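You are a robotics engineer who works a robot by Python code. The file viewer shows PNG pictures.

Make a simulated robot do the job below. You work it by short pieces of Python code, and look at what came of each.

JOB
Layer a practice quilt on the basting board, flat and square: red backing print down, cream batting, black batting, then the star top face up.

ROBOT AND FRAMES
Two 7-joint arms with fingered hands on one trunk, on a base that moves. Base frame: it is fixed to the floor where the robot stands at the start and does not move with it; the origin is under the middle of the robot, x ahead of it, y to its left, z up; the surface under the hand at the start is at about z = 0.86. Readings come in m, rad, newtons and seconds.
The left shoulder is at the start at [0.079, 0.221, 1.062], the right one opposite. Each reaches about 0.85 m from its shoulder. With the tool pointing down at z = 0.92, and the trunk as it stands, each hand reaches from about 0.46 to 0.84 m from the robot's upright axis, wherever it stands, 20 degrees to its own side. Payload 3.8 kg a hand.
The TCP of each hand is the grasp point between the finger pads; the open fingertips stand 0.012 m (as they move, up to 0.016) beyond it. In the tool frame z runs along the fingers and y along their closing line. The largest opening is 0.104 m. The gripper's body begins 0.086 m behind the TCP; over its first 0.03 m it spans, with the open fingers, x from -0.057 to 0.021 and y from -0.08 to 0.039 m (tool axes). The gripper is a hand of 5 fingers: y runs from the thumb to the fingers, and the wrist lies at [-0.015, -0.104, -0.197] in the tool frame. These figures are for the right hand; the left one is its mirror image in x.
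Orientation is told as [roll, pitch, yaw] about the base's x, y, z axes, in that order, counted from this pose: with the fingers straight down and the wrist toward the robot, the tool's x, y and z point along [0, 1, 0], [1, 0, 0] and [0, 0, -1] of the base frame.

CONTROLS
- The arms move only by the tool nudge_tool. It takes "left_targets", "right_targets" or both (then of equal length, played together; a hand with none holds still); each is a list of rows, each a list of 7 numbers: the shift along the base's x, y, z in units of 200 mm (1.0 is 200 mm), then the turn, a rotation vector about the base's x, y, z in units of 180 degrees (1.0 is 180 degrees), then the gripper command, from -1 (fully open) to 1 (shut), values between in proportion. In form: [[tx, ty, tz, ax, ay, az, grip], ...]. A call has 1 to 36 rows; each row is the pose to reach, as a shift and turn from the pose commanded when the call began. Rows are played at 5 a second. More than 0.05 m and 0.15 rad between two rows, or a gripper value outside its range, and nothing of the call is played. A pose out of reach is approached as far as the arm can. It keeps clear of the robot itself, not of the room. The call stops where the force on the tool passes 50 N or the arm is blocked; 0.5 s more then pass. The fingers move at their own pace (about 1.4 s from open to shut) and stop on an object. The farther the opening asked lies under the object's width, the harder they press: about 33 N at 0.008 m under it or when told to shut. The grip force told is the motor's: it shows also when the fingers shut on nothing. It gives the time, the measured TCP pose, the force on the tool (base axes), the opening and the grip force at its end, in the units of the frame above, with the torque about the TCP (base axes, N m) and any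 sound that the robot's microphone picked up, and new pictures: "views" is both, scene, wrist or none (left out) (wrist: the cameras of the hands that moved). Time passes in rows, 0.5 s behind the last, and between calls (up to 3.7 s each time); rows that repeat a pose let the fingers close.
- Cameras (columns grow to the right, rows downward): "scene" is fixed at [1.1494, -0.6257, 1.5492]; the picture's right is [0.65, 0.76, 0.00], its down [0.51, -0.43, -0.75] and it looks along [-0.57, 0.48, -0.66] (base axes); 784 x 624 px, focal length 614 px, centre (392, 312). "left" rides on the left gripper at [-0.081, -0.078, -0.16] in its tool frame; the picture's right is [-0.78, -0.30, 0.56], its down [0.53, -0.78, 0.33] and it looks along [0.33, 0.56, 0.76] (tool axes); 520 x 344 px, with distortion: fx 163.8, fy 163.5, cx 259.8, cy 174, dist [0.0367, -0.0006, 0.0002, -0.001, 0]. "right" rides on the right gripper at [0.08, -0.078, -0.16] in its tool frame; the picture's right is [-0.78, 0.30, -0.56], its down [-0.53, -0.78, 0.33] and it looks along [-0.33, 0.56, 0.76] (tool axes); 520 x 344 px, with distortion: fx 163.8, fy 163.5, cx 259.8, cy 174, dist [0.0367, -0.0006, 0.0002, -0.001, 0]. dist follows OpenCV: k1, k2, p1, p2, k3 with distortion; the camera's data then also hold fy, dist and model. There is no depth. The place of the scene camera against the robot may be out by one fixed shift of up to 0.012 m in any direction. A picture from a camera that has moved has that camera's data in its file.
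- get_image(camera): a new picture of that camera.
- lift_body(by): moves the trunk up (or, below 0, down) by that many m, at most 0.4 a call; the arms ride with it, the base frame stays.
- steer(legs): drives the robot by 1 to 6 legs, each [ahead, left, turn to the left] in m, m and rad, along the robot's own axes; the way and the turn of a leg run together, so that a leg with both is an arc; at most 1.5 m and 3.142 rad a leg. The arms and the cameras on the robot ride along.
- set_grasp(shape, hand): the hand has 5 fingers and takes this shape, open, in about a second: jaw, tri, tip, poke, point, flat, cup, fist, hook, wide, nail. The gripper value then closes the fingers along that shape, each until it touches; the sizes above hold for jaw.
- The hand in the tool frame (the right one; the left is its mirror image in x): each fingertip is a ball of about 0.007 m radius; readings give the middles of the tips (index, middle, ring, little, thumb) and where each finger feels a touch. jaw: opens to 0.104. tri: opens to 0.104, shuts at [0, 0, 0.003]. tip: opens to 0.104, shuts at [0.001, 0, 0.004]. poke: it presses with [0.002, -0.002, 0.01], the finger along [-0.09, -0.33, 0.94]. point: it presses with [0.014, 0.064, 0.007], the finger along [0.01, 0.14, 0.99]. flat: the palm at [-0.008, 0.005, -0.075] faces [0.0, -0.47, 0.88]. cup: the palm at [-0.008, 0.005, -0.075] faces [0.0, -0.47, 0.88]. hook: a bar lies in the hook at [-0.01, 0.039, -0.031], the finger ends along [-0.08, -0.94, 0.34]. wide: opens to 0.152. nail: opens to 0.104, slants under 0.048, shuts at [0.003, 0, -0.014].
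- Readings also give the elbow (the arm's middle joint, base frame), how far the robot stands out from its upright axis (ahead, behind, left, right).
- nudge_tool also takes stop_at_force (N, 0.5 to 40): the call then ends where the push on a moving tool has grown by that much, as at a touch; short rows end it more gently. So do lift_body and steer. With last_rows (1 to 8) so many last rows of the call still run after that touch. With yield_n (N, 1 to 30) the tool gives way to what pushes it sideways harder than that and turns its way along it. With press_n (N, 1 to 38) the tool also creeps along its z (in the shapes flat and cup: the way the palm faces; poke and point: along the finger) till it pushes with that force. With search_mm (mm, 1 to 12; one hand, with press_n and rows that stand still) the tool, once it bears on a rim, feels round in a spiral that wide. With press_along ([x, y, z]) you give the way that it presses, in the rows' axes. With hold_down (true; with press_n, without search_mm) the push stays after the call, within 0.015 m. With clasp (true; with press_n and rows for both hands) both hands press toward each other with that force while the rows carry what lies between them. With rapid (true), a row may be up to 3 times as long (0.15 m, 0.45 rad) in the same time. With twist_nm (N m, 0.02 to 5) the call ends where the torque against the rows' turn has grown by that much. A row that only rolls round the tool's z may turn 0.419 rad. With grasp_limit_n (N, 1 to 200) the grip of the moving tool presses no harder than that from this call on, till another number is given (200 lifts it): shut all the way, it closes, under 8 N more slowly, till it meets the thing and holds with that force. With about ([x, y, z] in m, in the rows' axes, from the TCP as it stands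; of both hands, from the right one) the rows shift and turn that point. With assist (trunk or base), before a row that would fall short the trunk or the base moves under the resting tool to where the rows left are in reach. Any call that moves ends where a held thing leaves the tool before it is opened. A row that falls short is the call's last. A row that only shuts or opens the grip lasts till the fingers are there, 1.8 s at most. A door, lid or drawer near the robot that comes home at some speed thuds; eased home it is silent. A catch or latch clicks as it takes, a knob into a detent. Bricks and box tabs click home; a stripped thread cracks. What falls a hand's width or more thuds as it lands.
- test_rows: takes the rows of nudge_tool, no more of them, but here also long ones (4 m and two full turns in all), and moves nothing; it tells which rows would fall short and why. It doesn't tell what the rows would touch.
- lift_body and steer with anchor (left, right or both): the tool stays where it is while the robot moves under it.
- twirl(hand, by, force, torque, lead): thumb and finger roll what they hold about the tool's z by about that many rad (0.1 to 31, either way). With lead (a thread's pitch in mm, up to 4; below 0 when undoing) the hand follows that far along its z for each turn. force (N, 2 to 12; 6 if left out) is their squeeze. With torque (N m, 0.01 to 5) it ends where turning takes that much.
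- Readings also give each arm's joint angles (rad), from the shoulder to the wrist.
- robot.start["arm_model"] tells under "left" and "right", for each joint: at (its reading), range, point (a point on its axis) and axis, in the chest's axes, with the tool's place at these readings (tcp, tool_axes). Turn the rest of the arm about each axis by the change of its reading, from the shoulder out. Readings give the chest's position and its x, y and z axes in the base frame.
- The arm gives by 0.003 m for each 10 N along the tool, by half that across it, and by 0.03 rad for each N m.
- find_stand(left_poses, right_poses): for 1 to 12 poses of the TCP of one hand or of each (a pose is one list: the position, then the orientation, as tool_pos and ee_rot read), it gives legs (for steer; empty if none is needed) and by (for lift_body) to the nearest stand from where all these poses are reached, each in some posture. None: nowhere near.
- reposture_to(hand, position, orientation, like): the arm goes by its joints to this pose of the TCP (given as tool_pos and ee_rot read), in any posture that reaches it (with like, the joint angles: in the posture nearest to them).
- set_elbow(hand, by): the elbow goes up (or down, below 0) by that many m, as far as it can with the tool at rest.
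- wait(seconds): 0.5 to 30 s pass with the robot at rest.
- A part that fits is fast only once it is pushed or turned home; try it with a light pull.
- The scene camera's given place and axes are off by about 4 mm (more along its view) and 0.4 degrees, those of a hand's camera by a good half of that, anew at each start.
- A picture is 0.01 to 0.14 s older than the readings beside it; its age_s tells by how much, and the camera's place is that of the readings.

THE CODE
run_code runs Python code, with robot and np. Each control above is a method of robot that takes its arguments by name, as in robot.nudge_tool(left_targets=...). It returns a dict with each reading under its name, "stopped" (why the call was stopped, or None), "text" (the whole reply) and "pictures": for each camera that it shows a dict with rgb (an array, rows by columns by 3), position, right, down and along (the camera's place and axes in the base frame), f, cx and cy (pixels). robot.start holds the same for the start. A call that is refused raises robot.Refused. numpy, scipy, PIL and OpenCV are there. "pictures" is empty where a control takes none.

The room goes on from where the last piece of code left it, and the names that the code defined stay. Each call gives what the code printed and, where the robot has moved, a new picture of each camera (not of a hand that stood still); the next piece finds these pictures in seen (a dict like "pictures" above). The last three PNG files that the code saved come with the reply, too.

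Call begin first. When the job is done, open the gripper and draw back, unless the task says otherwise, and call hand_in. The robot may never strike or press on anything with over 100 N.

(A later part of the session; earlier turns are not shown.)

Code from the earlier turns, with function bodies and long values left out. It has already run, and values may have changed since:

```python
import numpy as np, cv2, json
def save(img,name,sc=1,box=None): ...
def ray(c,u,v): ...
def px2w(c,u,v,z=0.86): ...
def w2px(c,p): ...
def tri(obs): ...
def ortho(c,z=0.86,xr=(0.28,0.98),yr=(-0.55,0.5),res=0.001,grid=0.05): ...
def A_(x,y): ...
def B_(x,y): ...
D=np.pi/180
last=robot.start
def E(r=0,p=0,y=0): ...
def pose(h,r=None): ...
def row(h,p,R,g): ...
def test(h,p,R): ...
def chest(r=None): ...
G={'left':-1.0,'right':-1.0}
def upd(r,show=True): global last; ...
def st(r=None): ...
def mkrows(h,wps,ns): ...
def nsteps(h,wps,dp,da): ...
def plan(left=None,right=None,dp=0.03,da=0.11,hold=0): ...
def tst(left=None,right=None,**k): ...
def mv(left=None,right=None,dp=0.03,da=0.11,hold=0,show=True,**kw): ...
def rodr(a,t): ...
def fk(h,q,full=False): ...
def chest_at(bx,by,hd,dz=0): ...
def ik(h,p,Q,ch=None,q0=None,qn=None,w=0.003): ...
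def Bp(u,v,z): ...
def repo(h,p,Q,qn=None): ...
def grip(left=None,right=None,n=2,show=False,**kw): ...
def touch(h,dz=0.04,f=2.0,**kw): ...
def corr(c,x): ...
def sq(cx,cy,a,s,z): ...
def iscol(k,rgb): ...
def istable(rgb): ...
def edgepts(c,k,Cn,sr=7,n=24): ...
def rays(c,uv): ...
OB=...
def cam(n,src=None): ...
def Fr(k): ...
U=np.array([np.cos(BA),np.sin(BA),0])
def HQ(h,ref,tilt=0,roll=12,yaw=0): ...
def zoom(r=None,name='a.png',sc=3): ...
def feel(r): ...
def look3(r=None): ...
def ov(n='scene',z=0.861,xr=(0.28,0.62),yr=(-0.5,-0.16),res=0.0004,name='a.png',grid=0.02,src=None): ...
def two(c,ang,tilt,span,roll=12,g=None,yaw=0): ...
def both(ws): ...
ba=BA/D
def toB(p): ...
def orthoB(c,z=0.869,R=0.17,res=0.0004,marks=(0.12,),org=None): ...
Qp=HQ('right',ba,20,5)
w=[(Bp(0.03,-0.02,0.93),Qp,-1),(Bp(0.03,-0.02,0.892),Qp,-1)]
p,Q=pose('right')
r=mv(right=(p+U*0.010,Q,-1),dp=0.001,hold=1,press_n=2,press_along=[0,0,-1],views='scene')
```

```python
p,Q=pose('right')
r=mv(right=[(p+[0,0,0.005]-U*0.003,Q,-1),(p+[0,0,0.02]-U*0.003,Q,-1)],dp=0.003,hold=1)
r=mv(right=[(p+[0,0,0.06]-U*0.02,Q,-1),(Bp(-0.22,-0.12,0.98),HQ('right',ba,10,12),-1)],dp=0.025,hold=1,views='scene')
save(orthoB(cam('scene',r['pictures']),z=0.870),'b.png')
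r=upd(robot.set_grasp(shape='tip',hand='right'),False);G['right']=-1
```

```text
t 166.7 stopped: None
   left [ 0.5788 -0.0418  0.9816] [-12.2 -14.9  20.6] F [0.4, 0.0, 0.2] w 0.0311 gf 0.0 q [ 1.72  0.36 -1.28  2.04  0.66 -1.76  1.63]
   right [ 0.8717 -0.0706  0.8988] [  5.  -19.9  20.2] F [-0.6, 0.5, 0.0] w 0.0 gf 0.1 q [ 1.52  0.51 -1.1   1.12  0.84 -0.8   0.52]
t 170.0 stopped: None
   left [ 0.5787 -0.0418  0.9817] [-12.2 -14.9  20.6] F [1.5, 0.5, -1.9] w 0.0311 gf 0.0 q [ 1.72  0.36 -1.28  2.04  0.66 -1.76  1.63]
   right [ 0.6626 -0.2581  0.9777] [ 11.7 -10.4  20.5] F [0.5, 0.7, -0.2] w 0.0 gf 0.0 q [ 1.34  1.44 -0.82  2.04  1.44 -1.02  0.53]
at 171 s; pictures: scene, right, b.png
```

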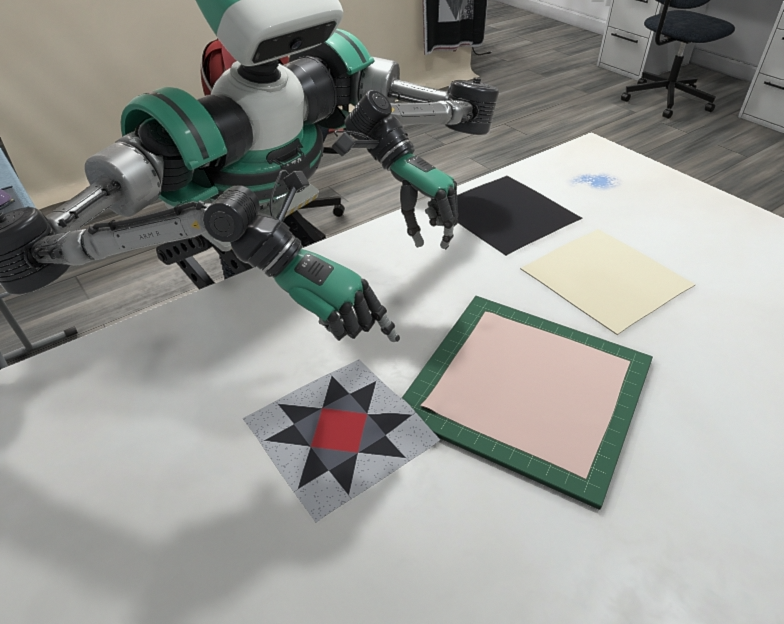

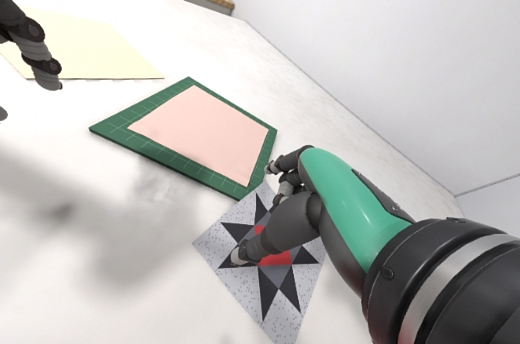

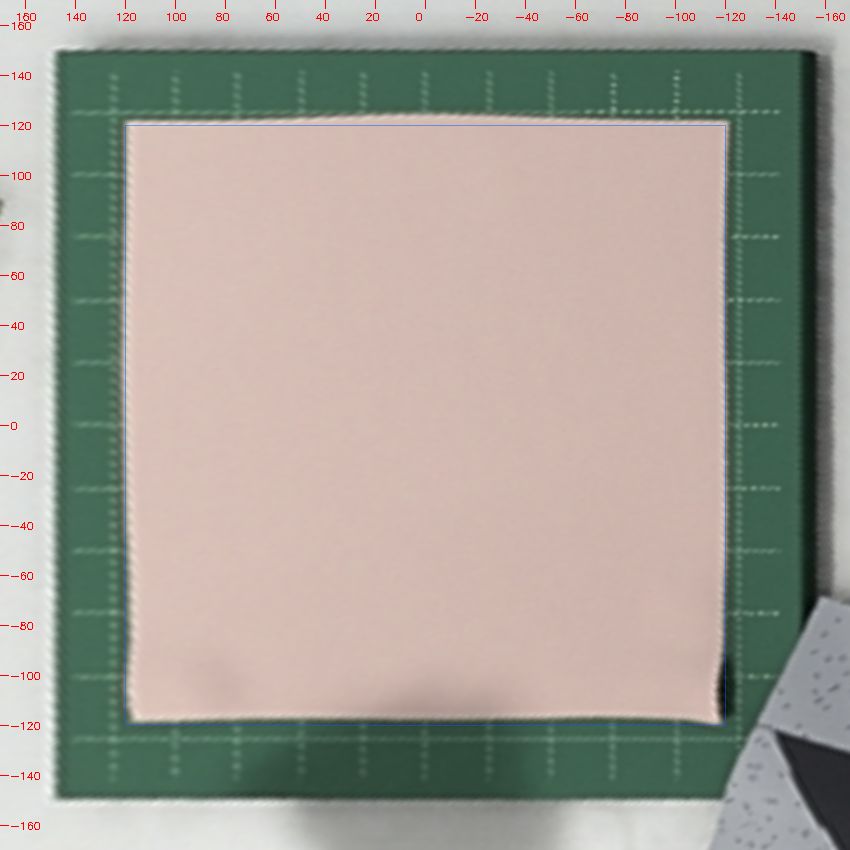

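```python
Cp=Fr('cream');ca=OB['cream'][2]/D
Kp=Fr('black');ka=OB['black'][2]/D
w0=two(Cp(-0.085,0,0.92),ca,0,0.18,g=0.45);w1=two(Cp(-0.085,0,0.872),ca,0,0.18,g=0.45)
print(tst(**both([w0,w1])))
def ikw(w,ch=None):
    return [(np.round(x[0],2),round(float(x[1]),4),round(float(x[2]),3),np.round(x[3],2)) for x in (ik('left',*w[0][:2],ch),ik('right',*w[1][:2],ch))]
for st_ in [(0.063,-0.104,12.5),(0.06,0.05,12.5),(0.06,0.15,5),(0.0,0.15,12.5),(-0.1,0.15,12.5),(-0.1,0.28,0)]:
    ch=chest_at(*st_);print(st_)
    for nm,w in (('cream',w1),('cream up',two(Cp(0,0,1.10),ca,25,0.18)),('black near',two(Kp(-0.085,0,0.872),ka,0,0.18)),('black up',two(Kp(0,0,1.10),ka,20,0.18))):
        for o in ikw(w,ch): print('   ',nm,*o)
```

```text
every row is in reach
(0.063, -0.104, 12.5)
    cream [ 1.44  0.89 -0.96  1.21  1.47 -1.14 -0.03] 0.0 0.0 [0.24 0.38 1.  ]
    cream [ 1.56 -0.06 -1.24  1.19  0.58 -1.51  1.47] 0.0 0.0 [ 0.46 -0.2   1.  ]
    cream up [ 1.77  0.69 -0.83  0.94  1.45 -1.07 -0.15] 0.0 0.0 [0.29 0.35 1.07]
    cream up [ 1.9  -0.17 -1.09  0.94  0.37 -1.44  1.23] 0.0 0.0 [ 0.45 -0.17  1.1 ]
    black near [ 1.51  1.9  -1.33  2.09  1.92 -0.86 -0.13] 0.0 0.0 [-0.03  0.39  1.09]
    black near [ 1.61 -0.25 -1.47  1.72  0.72 -1.94  2.1 ] 0.0 0.0 [ 0.43 -0.15  1.01]
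    black up [ 1.02  0.8   0.34  1.86  1.27 -1.81  0.06] 0.0001 0.0 [0.2  0.37 0.94]
    black up [ 2.17 -0.21 -1.3   1.53  0.87 -1.96  1.81] 0.0 0.0 [ 0.42 -0.16  1.17]
(0.06, 0.05, 12.5)
    cream [ 1.42  0.78 -1.03  1.54  1.22 -1.14  0.44] 0.0 0.0 [0.26 0.51 0.99]
    cream [ 1.48  0.46 -1.19  1.75  0.68 -1.57  1.47] 0.0 0.0 [ 0.47 -0.19  0.98]
    cream up [ 1.71  0.61 -0.88  1.32  1.16 -1.06  0.33] 0.0 0.0 [0.31 0.48 1.06]
    cream up [ 1.77  0.35 -1.03  1.56  0.49 -1.58  1.19] 0.0 0.0 [ 0.48 -0.16  1.06]
    black near [ 1.46  1.78 -1.24  2.46  1.52 -0.85  0.51] 0.0049 0.027 [0.   0.56 1.08]
    black near [ 1.73  0.22 -1.53  2.32  0.91 -1.96  2.3 ] 0.0 0.0 [ 0.48 -0.12  1.04]
    black up [ 1.7   1.47 -0.82  2.23  1.62 -1.11  0.6 ] 0.0 0.0 [0.08 0.58 1.08]
    black up [ 2.27  0.31 -1.31  2.11  1.15 -1.96  1.94] 0.0 0.0 [ 0.45 -0.15  1.2 ]
(0.06, 0.15, 5)
    cream [ 1.4   0.85 -1.06  1.76  1.08 -1.18  0.75] 0.0 0.0 [0.3  0.6  0.99]
    cream [ 1.45  0.58 -1.16  1.84  0.75 -1.48  1.34] 0.0 0.0 [ 0.42 -0.18  0.98]
    cream up [ 1.68  0.67 -0.89  1.55  0.98 -1.15  0.62] 0.0 0.0 [0.35 0.56 1.05]
    cream up [ 1.74  0.45 -0.99  1.64  0.59 -1.48  1.1 ] 0.0 0.0 [ 0.44 -0.14  1.06]
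    black near [ 1.33  1.59 -1.04  2.46  1.5  -1.06  0.77] 0.0364 0.202 [0.12 0.67 1.07]
    black near [ 1.67  0.39 -1.46  2.46  0.92 -1.96  2.13] 0.014 0.073 [ 0.44 -0.12  1.02]
    black up [ 1.72  1.4  -0.74  2.42  1.47 -1.29  0.97] 0.0 0.0 [0.17 0.67 1.08]
    black up [ 2.12  0.5  -1.14  2.31  1.12 -1.96  1.78] 0.0 0.0 [ 0.42 -0.16  1.16]
(0.0, 0.15, 12.5)
    cream [ 1.5   0.44 -1.07  1.29  1.07 -1.16  0.53] 0.0 0.0 [0.27 0.54 0.99]
    cream [ 1.44  0.7  -1.1   1.73  0.78 -1.41  1.26] 0.0 0.0 [ 0.39 -0.16  0.99]
    cream up [ 1.8   0.28 -0.95  1.02  1.02 -0.99  0.39] 0.0 0.0 [0.3  0.5  1.08]
    cream up [ 1.72  0.56 -0.95  1.53  0.58 -1.41  1.02] 0.0 0.0 [ 0.41 -0.12  1.06]
    black near [ 1.37  1.27 -1.12  2.44  1.12 -1.13  0.99] 0.0 0.0 [0.08 0.67 1.03]
    black near [ 1.5   0.64 -1.3   2.46  0.81 -1.93  1.93] 0.0111 0.057 [ 0.39 -0.14  0.99]
    black up [ 1.65  0.96 -0.79  2.16  1.23 -1.36  0.87] 0.0 0.0 [0.16 0.65 1.05]
    black up [ 1.99  0.67 -1.08  2.28  1.   -1.96  1.63] 0.0 0.0 [ 0.39 -0.15  1.12]
(-0.1, 0.15, 12.5)
    cream [ 1.75 -0.1  -0.95  0.2   1.16 -0.96 -0.02] 0.0044 0.022 [0.22 0.39 1.06]
    cream [ 1.51  0.49 -1.06  1.23  0.79 -1.26  0.99] 0.0 0.0 [ 0.31 -0.1   1.  ]
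    cream up [ 1.99 -0.11 -0.93  0.19  1.22 -0.67 -0.04] 0.0259 0.105 [0.22 0.39 1.13]
    cream up [ 1.82  0.34 -0.96  0.94  0.59 -1.13  0.8 ] 0.0 0.0 [ 0.32 -0.06  1.08]
    black near [ 1.38  0.97 -1.09  2.07  1.1  -1.19  0.84] 0.0 0.0 [0.05 0.64 1.  ]
    black near [ 1.42  0.77 -1.2   2.28  0.74 -1.69  1.66] 0.0 0.0 [ 0.28 -0.18  0.99]
    black up [ 1.68  0.72 -0.87  1.79  1.11 -1.29  0.71] 0.0 0.0 [0.12 0.61 1.05]
    black up [ 1.75  0.62 -0.94  2.02  0.74 -1.83  1.31] 0.0 0.0 [ 0.31 -0.14  1.07]
(-0.1, 0.28, 0)
    cream [ 1.59  0.23 -1.04  0.85  0.96 -1.1   0.54] 0.0 0.0 [0.27 0.54 1.01]
    cream [ 1.54  0.4  -1.05  1.06  0.9  -1.16  0.71] 0.0 0.0 [ 0.25 -0.03  1.  ]
    cream up [ 2.02 -0.07 -0.93  0.21  1.   -0.78  0.2 ] 0.0016 0.007 [0.26 0.46 1.14]
    cream up [ 1.88  0.21 -0.95  0.71  0.79 -0.96  0.53] 0.0 0.0 [0.27 0.02 1.1 ]
    black near [ 1.38  0.95 -1.12  2.24  0.91 -1.36  1.23] 0.0 0.0 [0.16 0.72 0.99]
    black near [ 1.39  0.94 -1.14  2.3   0.85 -1.46  1.4 ] 0.0 0.0 [ 0.16 -0.16  0.99]
    black up [ 1.7   0.72 -0.89  1.97  0.94 -1.49  1.01] 0.0 0.0 [0.22 0.68 1.05]
    black up [ 1.71  0.73 -0.89  2.03  0.88 -1.61  1.13] 0.0 0.0 [ 0.21 -0.12  1.06]
at 171 s; pictures: scene
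```

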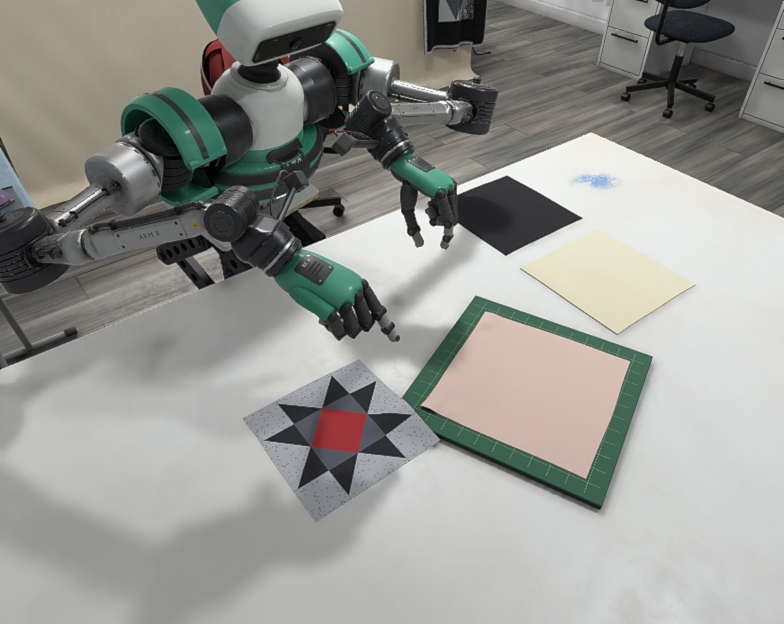

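```python
ws=[two([0.62,0.05,0.98],10,5,0.2,g=0.45),two(Cp(-0.086,0,0.92),ca,0,0.182,g=0.45)]
print(tst(**both(ws)))
r=mv(**both(ws),hold=1)
r=mv(**both([two(Cp(-0.086,0,0.88),ca,0,0.182,g=0.45)]),dp=0.01,hold=2,views='both');print(last['left_elbow'],last['right_elbow'])
zoom(r)
```

```text
every row is in reach
t 175.0 stopped: None
   left [0.6613 0.3427 0.9188] [-12.2  -0.2  -3.6] F [0.5, -0.3, -0.6] w 0.0303 gf 0.2 q [ 1.52  0.9  -0.97  1.24  1.47 -1.21  0.02]
   right [0.6466 0.1624 0.924 ] [12.   0.2 -3.6] F [0.5, 0.1, -0.4] w 0.028 gf 0.1 q [ 1.69 -0.03 -1.25  1.22  0.71 -1.56  1.48]
t 176.4 stopped: None
   left [0.6616 0.3471 0.8798] [-11.9   0.3  -4.1] F [0.2, -0.2, 1.1] w 0.0303 gf 0.1 q [ 1.48  0.9  -1.    1.21  1.49 -1.14 -0.02]
   right [0.6512 0.1639 0.878 ] [12.   0.2 -3.6] F [0.5, 0.2, 0.0] w 0.028 gf 0.0 q [ 1.63 -0.02 -1.31  1.22  0.68 -1.49  1.51]
[0.239, 0.3823, 1.0133] [0.4636, -0.2008, 1.0201]
at 176 s; pictures: scene, right, left, a.png
```

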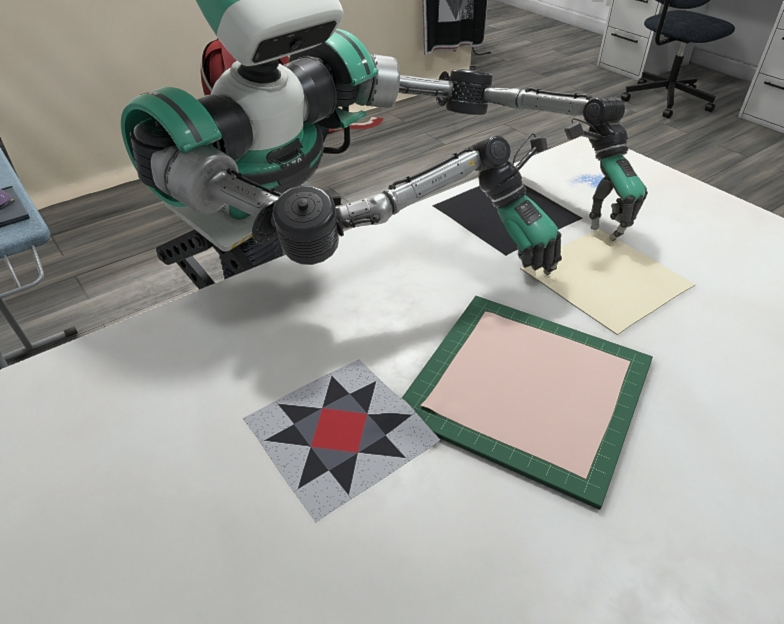

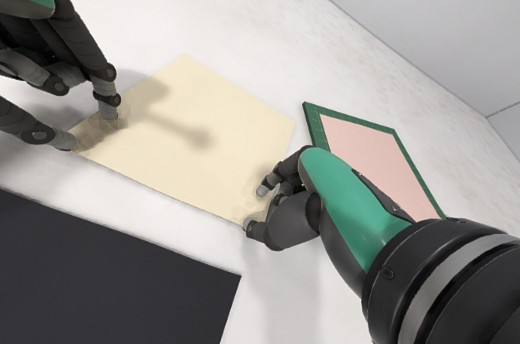

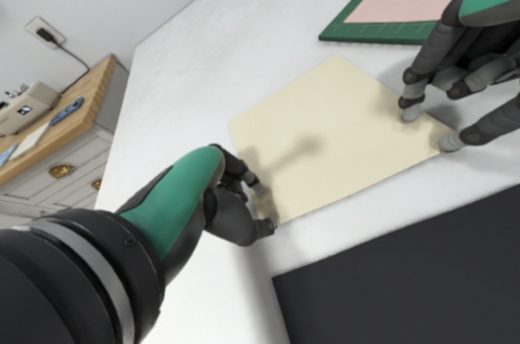

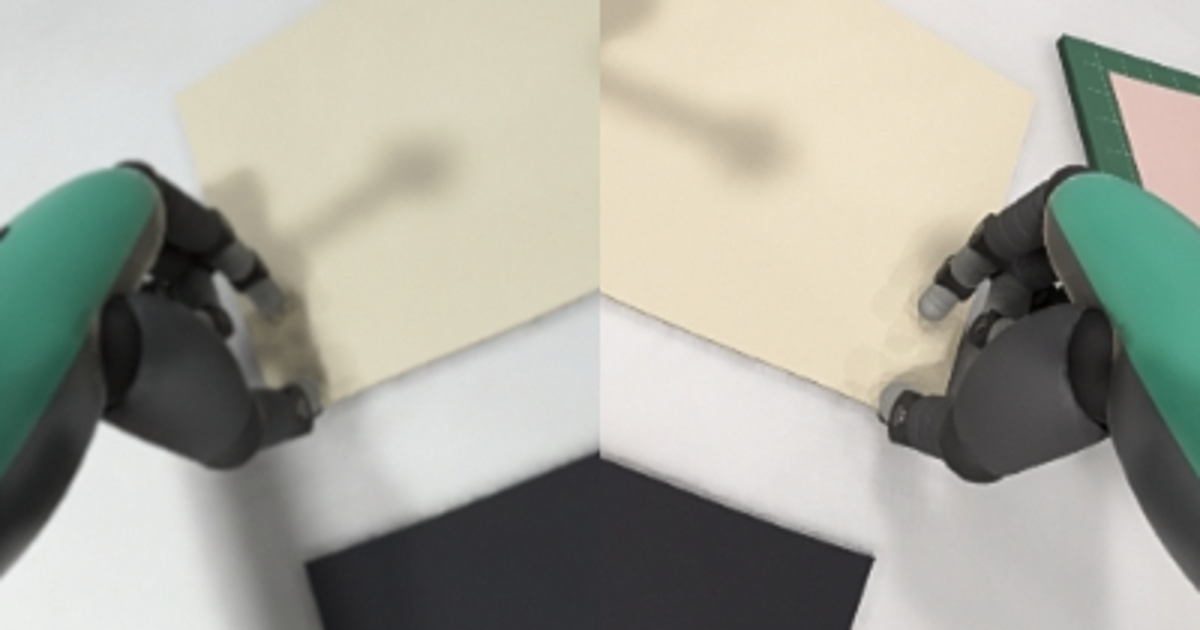

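```python
def pinch(hs=('left','right'),g0=0.45,n0=5):
    rows=[[0,0,0,0,0,0,g] for g in [g0]*n0+[1]*5]
    r=upd(robot.nudge_tool(**{h+'_targets':rows for h in hs},press_n=3,press_along=[0,0,-1],grasp_limit_n=10))
    for h in hs: G[h]=1.0
    feel(r);return r
r=mv(**both([two(Cp(-0.083,0,0.877),ca,0,0.182,g=0.45)]),dp=0.005,hold=1)
r=pinch()
if r['stopped']: r=grip(left=1,right=1,n=4,show=True,press_n=3,press_along=[0,0,-1])
pl,Ql=pose('left');pr,Qr=pose('right')
r=mv(left=(pl+[0,0,0.02],Ql,1),right=(pr+[0,0,0.02],Qr,1),dp=0.005,hold=1,views='both');feel(r)
look3(r)
```

```text
t 177.3 stopped: None
   left [0.6659 0.3454 0.8776] [-12.1  -0.1  -3.7] F [0.9, 0.1, -0.3] w 0.0303 gf 0.0 q [ 1.47  0.9  -1.    1.22  1.48 -1.13 -0.01]
   right [0.6518 0.1623 0.8789] [11.7 -0.1 -4.1] F [-0.7, 0.3, 0.0] w 0.028 gf 0.0 q [ 1.63 -0.03 -1.32  1.21  0.67 -1.49  1.52]
t 180.0 stopped: None
   left [0.6648 0.3461 0.8756] [-12.1  -0.2  -3.7] F [-1.4, -0.1, 3.6] w 0.0003 gf 10.1 q [ 1.46  0.9  -1.    1.22  1.48 -1.12 -0.01]
   right [0.651  0.1628 0.8748] [11.7 -0.3 -4.1] F [1.8, 0.5, 3.1] w 0.0002 gf 9.7 q [ 1.62 -0.03 -1.32  1.21  0.67 -1.49  1.52]
   left idx [-0.001, 0.0066, 0.0054] th [-0.0018, -0.0094, 0.0041] touch None mean [-0.05, 0.05, 2.27]
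   right idx [0.0017, 0.0067, 0.0053] th [0.001, -0.0092, 0.0049] touch None mean [0.06, 0.01, 2.39]
t 182.5 stopped: None
   left [0.6651 0.3448 0.8926] [-12.1  -0.1  -3.7] F [-0.7, 0.2, 0.0] w 0.0003 gf 9.9 q [ 1.5   0.9  -0.99  1.23  1.48 -1.16  0.01]
   right [0.6503 0.1642 0.8917] [11.7 -0.2 -4.1] F [0.5, -0.1, -0.1] w 0.0002 gf 10.1 q [ 1.7  -0.02 -1.35  1.21  0.75 -1.49  1.54]
   left idx [-0.008, 0.0031, 0.004] th [-0.002, -0.0091, 0.0042] touch None mean None
   right idx [0.003, 0.006, 0.0054] th [0.0002, -0.0074, 0.0053] touch None mean None
at 183 s; pictures: scene, right, left, b.png, c.png
```

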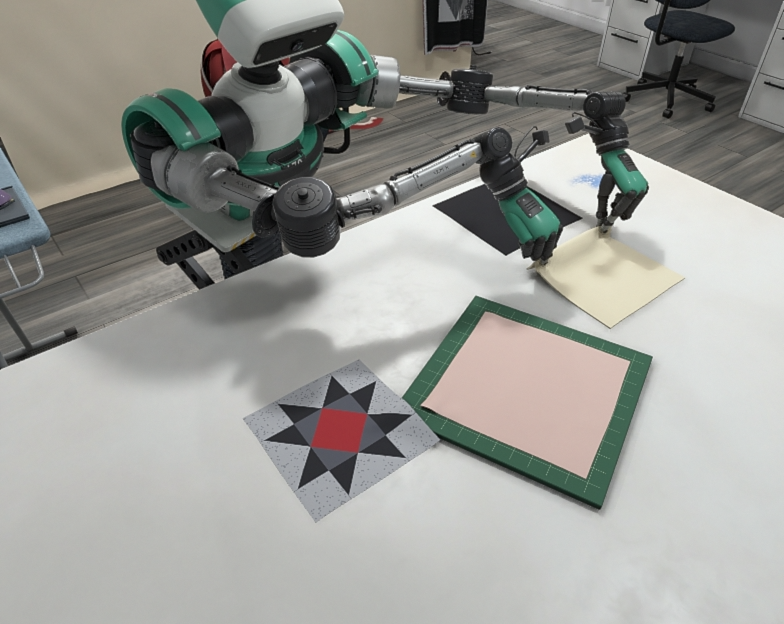

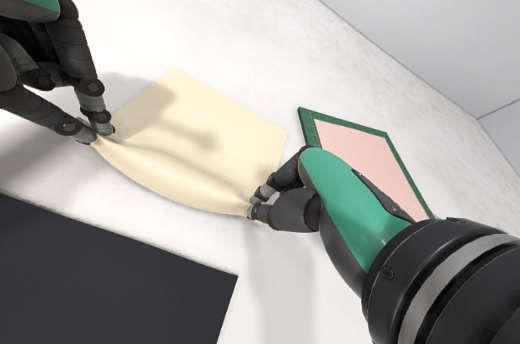

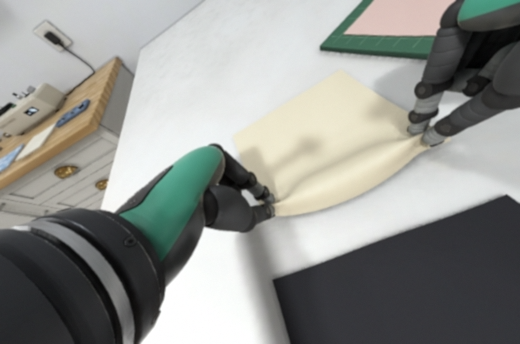

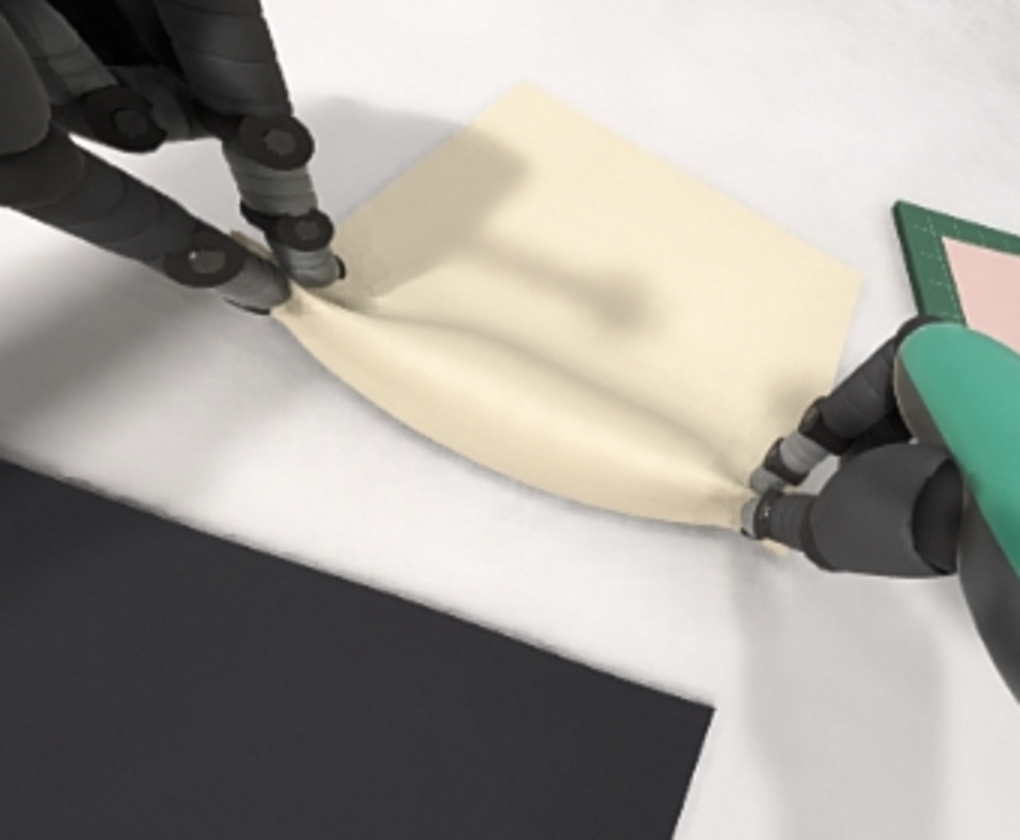

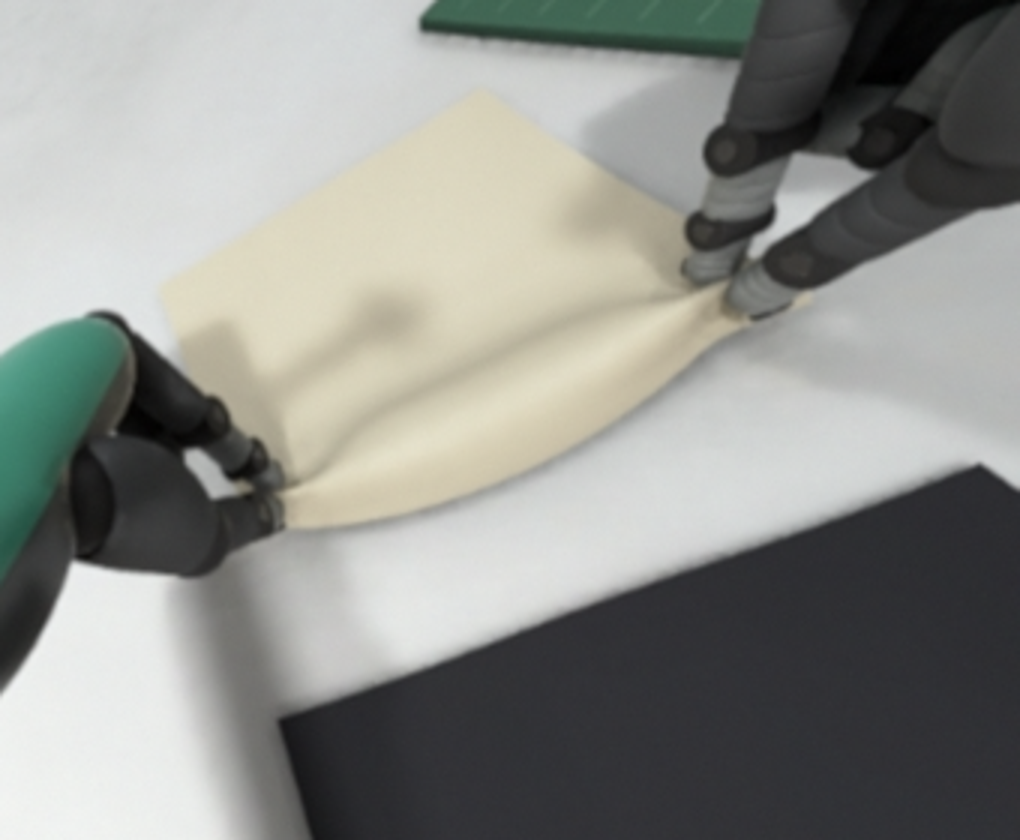

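```python
ws=[two(Cp(-0.075,0,0.95),ca,0,0.183),two(Cp(-0.04,0,1.03),ca,12,0.183),two(Cp(-0.03,-0.01,1.105),0,25,0.183)]
t=tst(**both(ws),dp=0.01);print(t)
if t.startswith('every'):
    r=mv(**both(ws),dp=0.01,hold=2);feel(r)
ws=[two(Bp(-0.02,0.12,1.11),15,35,0.183),two(Bp(0.04,0,1.10),ba,45,0.183)]
print(tst(**both(ws),dp=0.015))
```

```text
every row is in reach
t 187.8 stopped: None
   left [0.712  0.3339 1.1028] [-11.9 -24.9   0.1] F [-0.3, 0.0, -0.9] w 0.0003 gf 10.4 q [ 1.71  0.87 -0.88  1.26  1.4  -1.04  0.11]
   right [0.7127 0.1479 1.1052] [ 12.1 -25.    0.3] F [-0.3, 0.9, -0.3] w 0.0002 gf 9.7 q [ 2.1   0.03 -1.46  1.18  0.78 -1.37  1.42]
   left idx [-0.008, 0.0031, 0.004] th [-0.0007, -0.0094, 0.0043] touch None mean [0.25, -0.37, 0.25]
   right idx [0.003, 0.006, 0.0054] th [-0.0002, -0.0067, 0.0052] touch None mean [-0.07, 0.31, 0.19]
every row is in reach
at 188 s; pictures: scene, right, left
```

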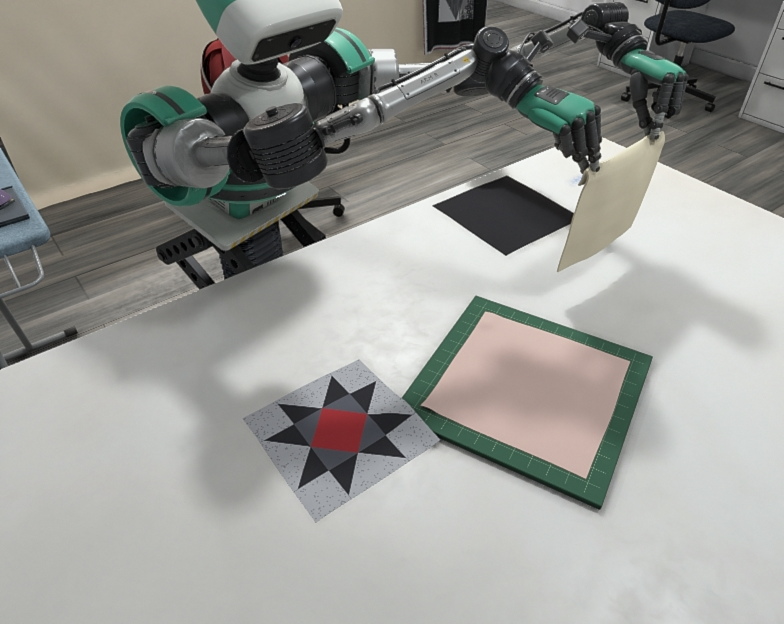

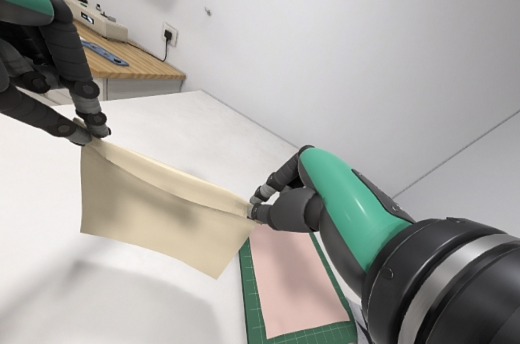

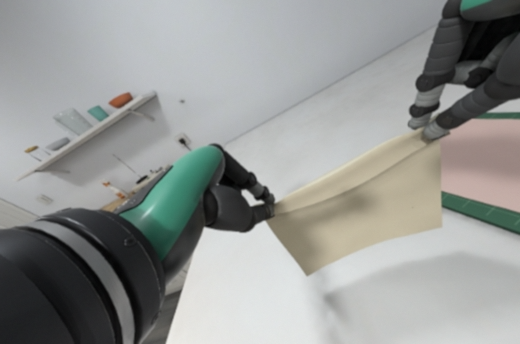

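```python
cs,cr,cl=cam('scene'),cam('right'),cam('left')
print(tri([(cs,557,271),(cr,217,279),(cl,442,227)]))
print(tri([(cs,630,229),(cr,81,232),(cl,307,275)]))
ws=[two(Bp(-0.02,0.12,1.11),15,35,0.183),two(Bp(0.09,0,1.095),ba,45,0.183)]
t=tst(**both(ws),dp=0.012);print(t)
if t.startswith('every'):
    r=mv(**both(ws),dp=0.012,hold=3);feel(r)
```

```text
(array([0.7111, 0.128 , 0.9142]), [np.float64(0.0015409542338749387), np.float64(0.0006385742776317188), np.float64(0.0009107539663114819)])
(array([0.7126, 0.3473, 0.9067]), [np.float64(0.0005179236787644739), np.float64(0.0020112062808376077), np.float64(0.0017876633059427517)])
every row is in reach
t 195.5 stopped: None
   left [0.875  0.0457 1.0965] [-11.5 -45.3  19.9] F [-0.2, -0.5, -0.3] w 0.0003 gf 9.8 q [ 1.79  0.04 -1.18  0.91  0.16 -0.88  1.22]
   right [ 0.9396 -0.1222  1.0968] [ 12.4 -44.7  20.1] F [0.5, -0.1, -0.1] w 0.0002 gf 10.0 q [ 1.9   0.6  -1.41  0.9   1.52 -0.34  0.13]
   left idx [-0.008, 0.0031, 0.004] th [-0.0002, -0.0093, 0.004] touch None mean [0.15, -0.24, -0.05]
   right idx [0.003, 0.006, 0.0054] th [0.0006, -0.0079, 0.0048] touch None mean [0.54, 0.16, -0.34]
at 196 s; pictures: scene, right, left
```

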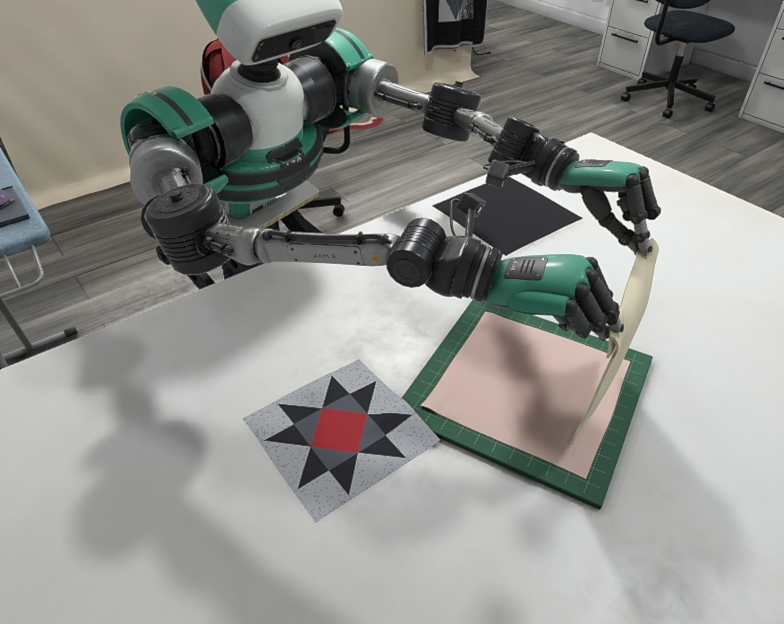

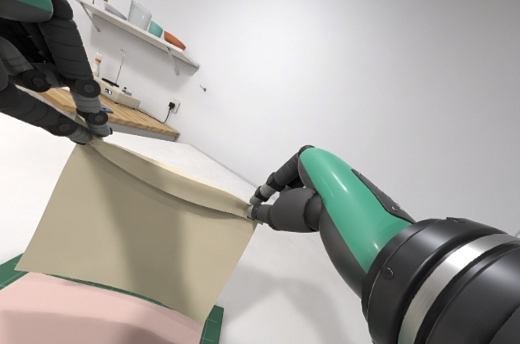

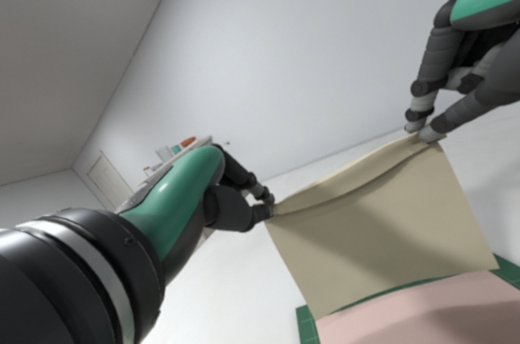

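```python
cs,cr,cl=cam('scene'),cam('right'),cam('left')
p,e=tri([(cs,569,447),(cr,204,324),(cl,499,268)]);print(toB(p),e)
p,e=tri([(cr,15,269),(cl,315,319)]);print(toB(p),e)
print(toB(pose('left')[0]),toB(pose('right')[0]))
for z in (0.9,0.905,0.91):
    print([np.round(toB(px2w(cr,*uv,z)),3) for uv in ((60,276),(100,285),(140,295),(175,309))])
save(seen['scene']['rgb'],'a.png',3.5,(500,220,740,520));save(seen['right']['rgb'],'b.png',3,(0,100,300,344))
```

```text
[ 0.0909 -0.1121  0.9052] [np.float64(0.0005855553051722271), np.float64(0.0010379023878718781), np.float64(0.0006054042679695564)]
[0.0906 0.1082 0.9104] [np.float64(0.00037281022282442883), np.float64(0.0003728102228245382)]
[0.0871 0.0898 1.0965] [ 0.0891 -0.0901  1.0968]
[array([0.102, 0.075, 0.9  ]), array([0.104, 0.032, 0.9  ]), array([ 0.106, -0.017,  0.9  ]), array([ 0.102, -0.068,  0.9  ])]
[array([0.099, 0.073, 0.905]), array([0.101, 0.031, 0.905]), array([ 0.102, -0.018,  0.905]), array([ 0.099, -0.068,  0.905])]
[array([0.095, 0.07 , 0.91 ]), array([0.097, 0.029, 0.91 ]), array([ 0.099, -0.018,  0.91 ]), array([ 0.095, -0.067,  0.91 ])]
at 196 s; pictures: a.png, b.png
```

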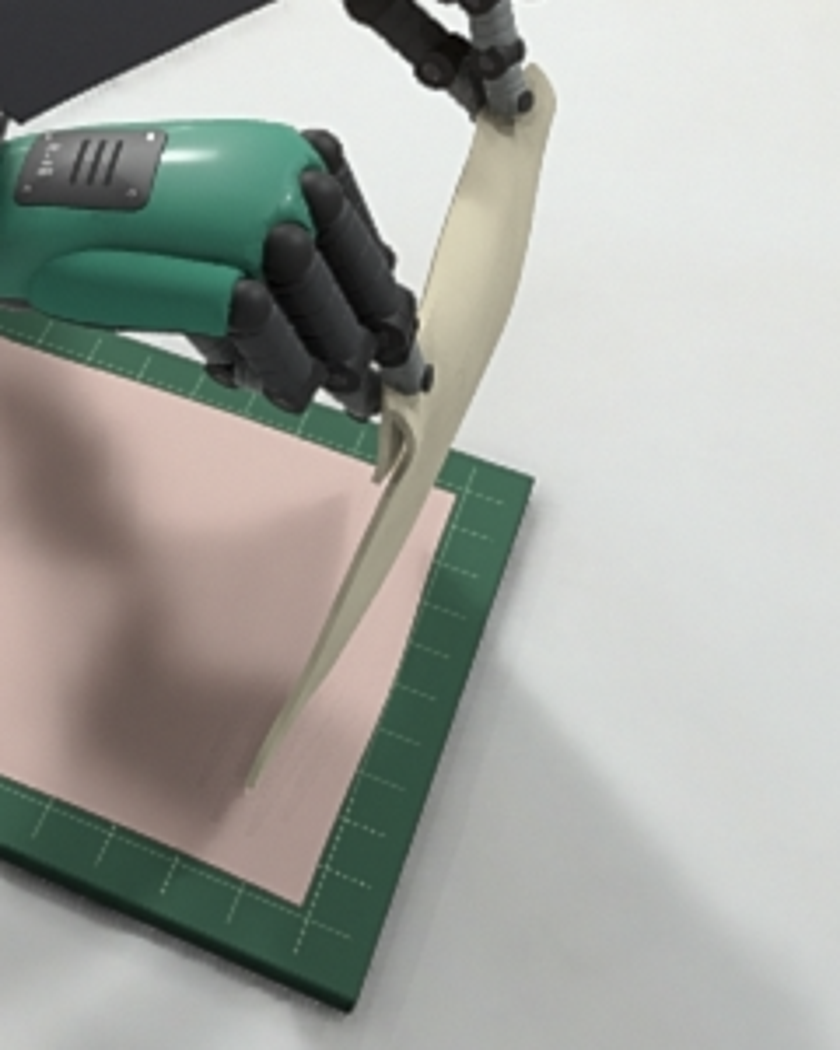

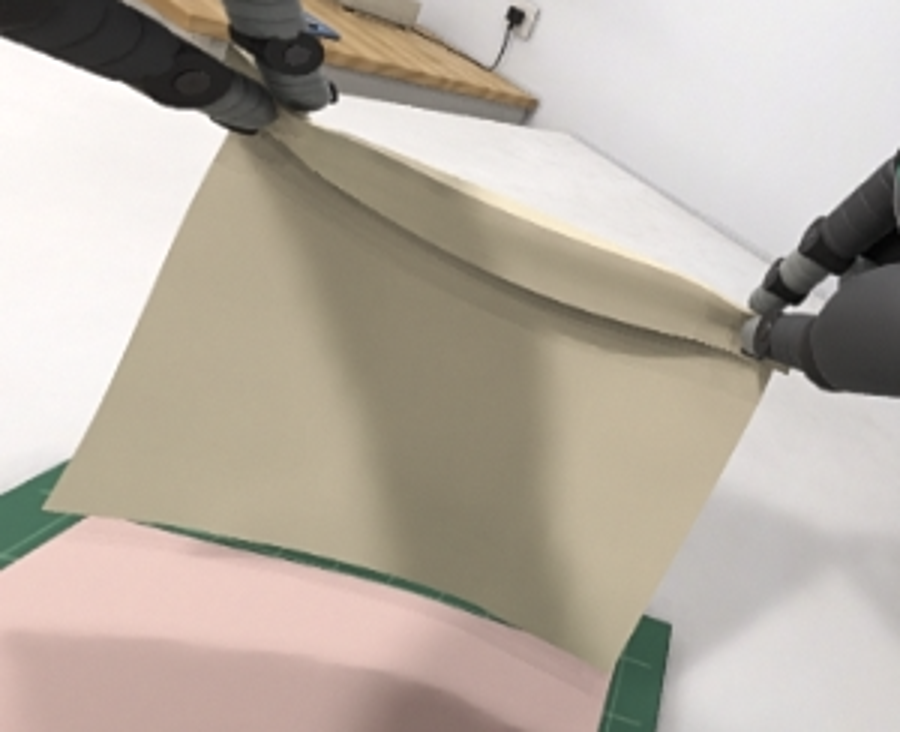

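```python
v0=0.002
ws=[two(Bp(0.121,v0,1.088),ba,50,0.183),two(Bp(0.121,v0,1.076),ba,50,0.183)]
t=tst(**both(ws),dp=0.006);print(t)
r=mv(**both(ws),dp=0.006,hold=3);print(toB(pose('left')[0]),toB(pose('right')[0]))
ws=[two(Bp(0.109,v0,1.061),ba,50,0.183),two(Bp(0.085,v0,1.044),ba,48,0.183),two(Bp(0.067,v0,1.031),ba,46,0.183),two(Bp(0.036,v0,1.005),ba,42,0.183)]
t=tst(**both(ws),dp=0.007);print(t)
if t.startswith('every'):
    r=mv(**both(ws),dp=0.007,hold=2,views='both');print(last['left_elbow'],last['right_elbow'])
    save(orthoB(cam('scene',r['pictures']),z=0.873,marks=(0.11,)),'a.png')
```

```text
every row is in reach
t 198.4 stopped: None
   left [0.9073 0.0626 1.0755] [-12.4 -49.7  20.6] F [0.2, 0.7, -0.3] w 0.0003 gf 10.2 q [ 1.76 -0.03 -1.2   0.69 -0.   -0.69  1.34]
   right [ 0.9687 -0.1115  1.0726] [ 11.9 -50.2  20.5] F [-0.1, -0.2, -0.4] w 0.0002 gf 10.0 q [ 1.76  0.45 -1.18  0.67  1.75 -0.26 -0.36]
[0.1232 0.0944 1.0755] [ 0.1201 -0.0902  1.0726]
every row is in reach
t 202.8 stopped: None
   left [0.8233 0.0306 1.0054] [-11.7 -42.2  20.1] F [0.7, 0.0, 1.0] w 0.0003 gf 9.9 q [ 1.61  0.2  -1.24  1.28  0.05 -1.06  1.38]
   right [ 0.8905 -0.1384  1.0056] [ 11.9 -42.2  20.2] F [0.1, 0.3, 1.0] w 0.0002 gf 9.7 q [ 1.7   0.83 -1.36  1.31  0.95 -0.32  0.68]
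[0.3652, 0.2265, 1.0145] [0.4439, -0.4424, 1.0464]
at 203 s; pictures: scene, right, left, a.png
```

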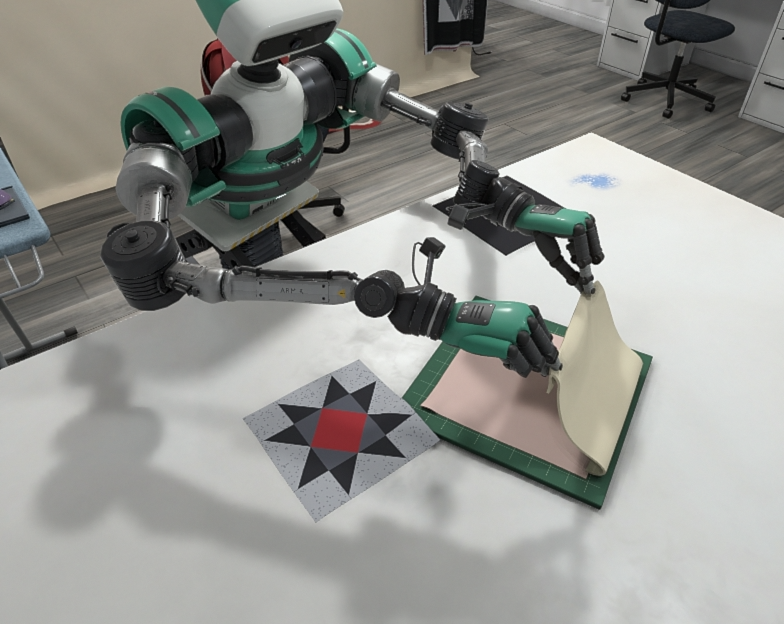

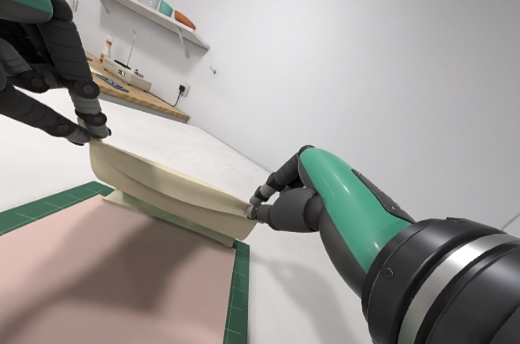

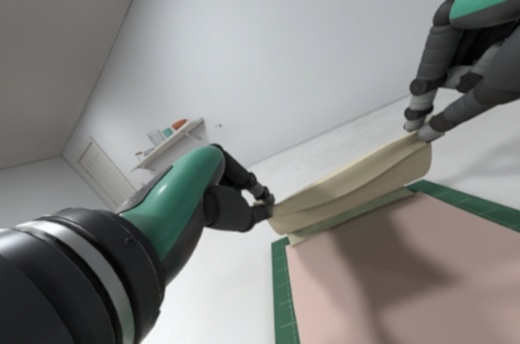

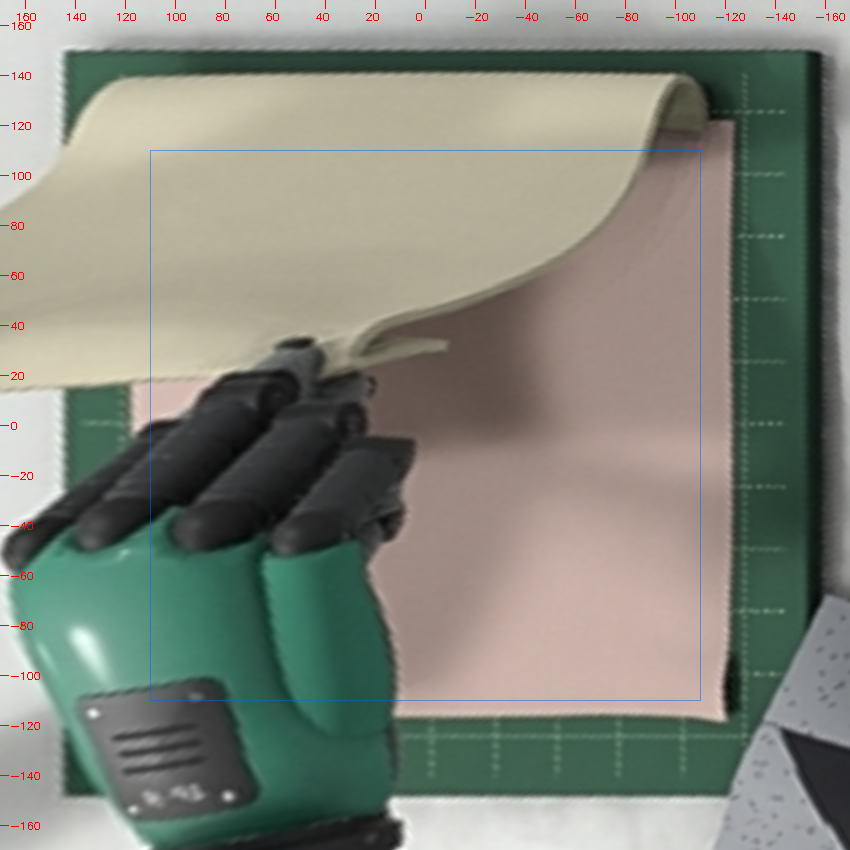

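```python
ws=[two(Bp(0.02,v0,1.028),ba,40,0.183)]
r=mv(**both(ws),dp=0.005,hold=2,views='both')
save(orthoB(cam('scene',r['pictures']),z=0.873,marks=(0.11,)),'a.png')
```

```text
t 204.7 stopped: None
   left [0.8119 0.0254 1.0263] [-11.9 -40.   20.3] F [1.2, -0.1, -0.4] w 0.0003 gf 10.4 q [ 1.66  0.21 -1.23  1.33  0.14 -1.12  1.34]
   right [ 0.8753 -0.1462  1.0293] [ 12.  -40.3  20.5] F [0.8, 0.9, -0.6] w 0.0002 gf 10.4 q [ 1.78  0.88 -1.41  1.37  1.06 -0.39  0.63]
at 205 s; pictures: scene, right, left, a.png
```

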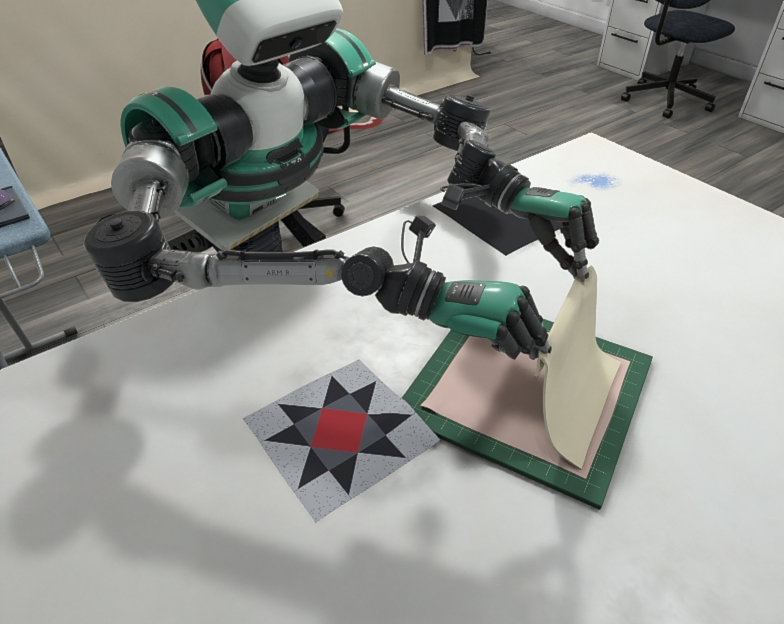

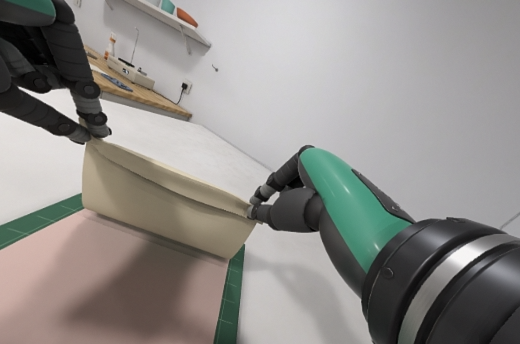

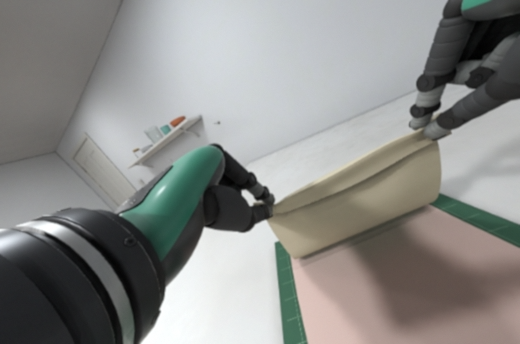

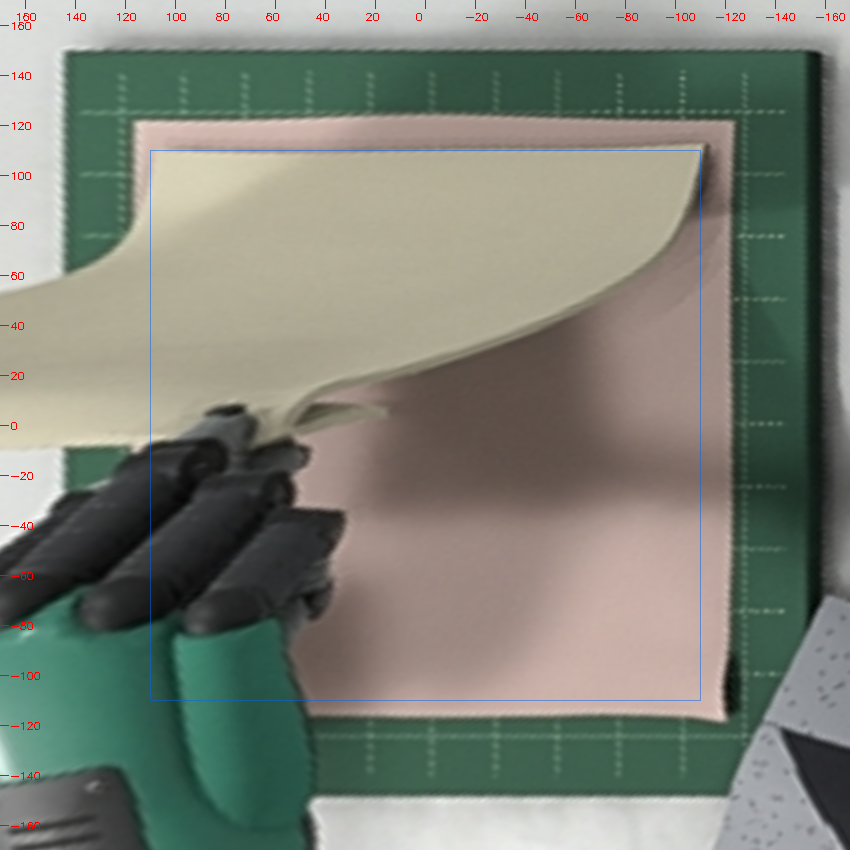

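```python
ws=[two(Bp(0.008,v0,1.0),ba,34,0.183),two(Bp(-0.022,v0,0.96),ba,22,0.183),two(Bp(-0.048,v0,0.925),ba,10,0.183)]
t=tst(**both(ws),dp=0.007);print(t)
if t.startswith('every'):
    r=mv(**both(ws),dp=0.007,hold=2,views='both');print(last['left_elbow'],last['right_elbow'])
    save(orthoB(cam('scene',r['pictures']),z=0.873,marks=(0.11,)),'a.png')
```

```text
every row is in reach
t 209.6 stopped: None
   left [0.7479 0.0027 0.9258] [-12.1  -9.7  20.6] F [0.8, -1.3, 0.1] w 0.0003 gf 10.1 q [ 1.57  0.18 -1.14  1.34  0.56 -1.37  1.21]
   right [ 0.8076 -0.1676  0.925 ] [11.9 -9.6 20.2] F [-0.8, 1.4, 1.1] w 0.0002 gf 10.0 q [ 1.81  0.9  -1.48  1.39  1.42 -0.83  0.46]
[0.367, 0.2196, 1.0057] [0.4347, -0.4577, 1.0643]
at 210 s; pictures: scene, right, left, a.png
```

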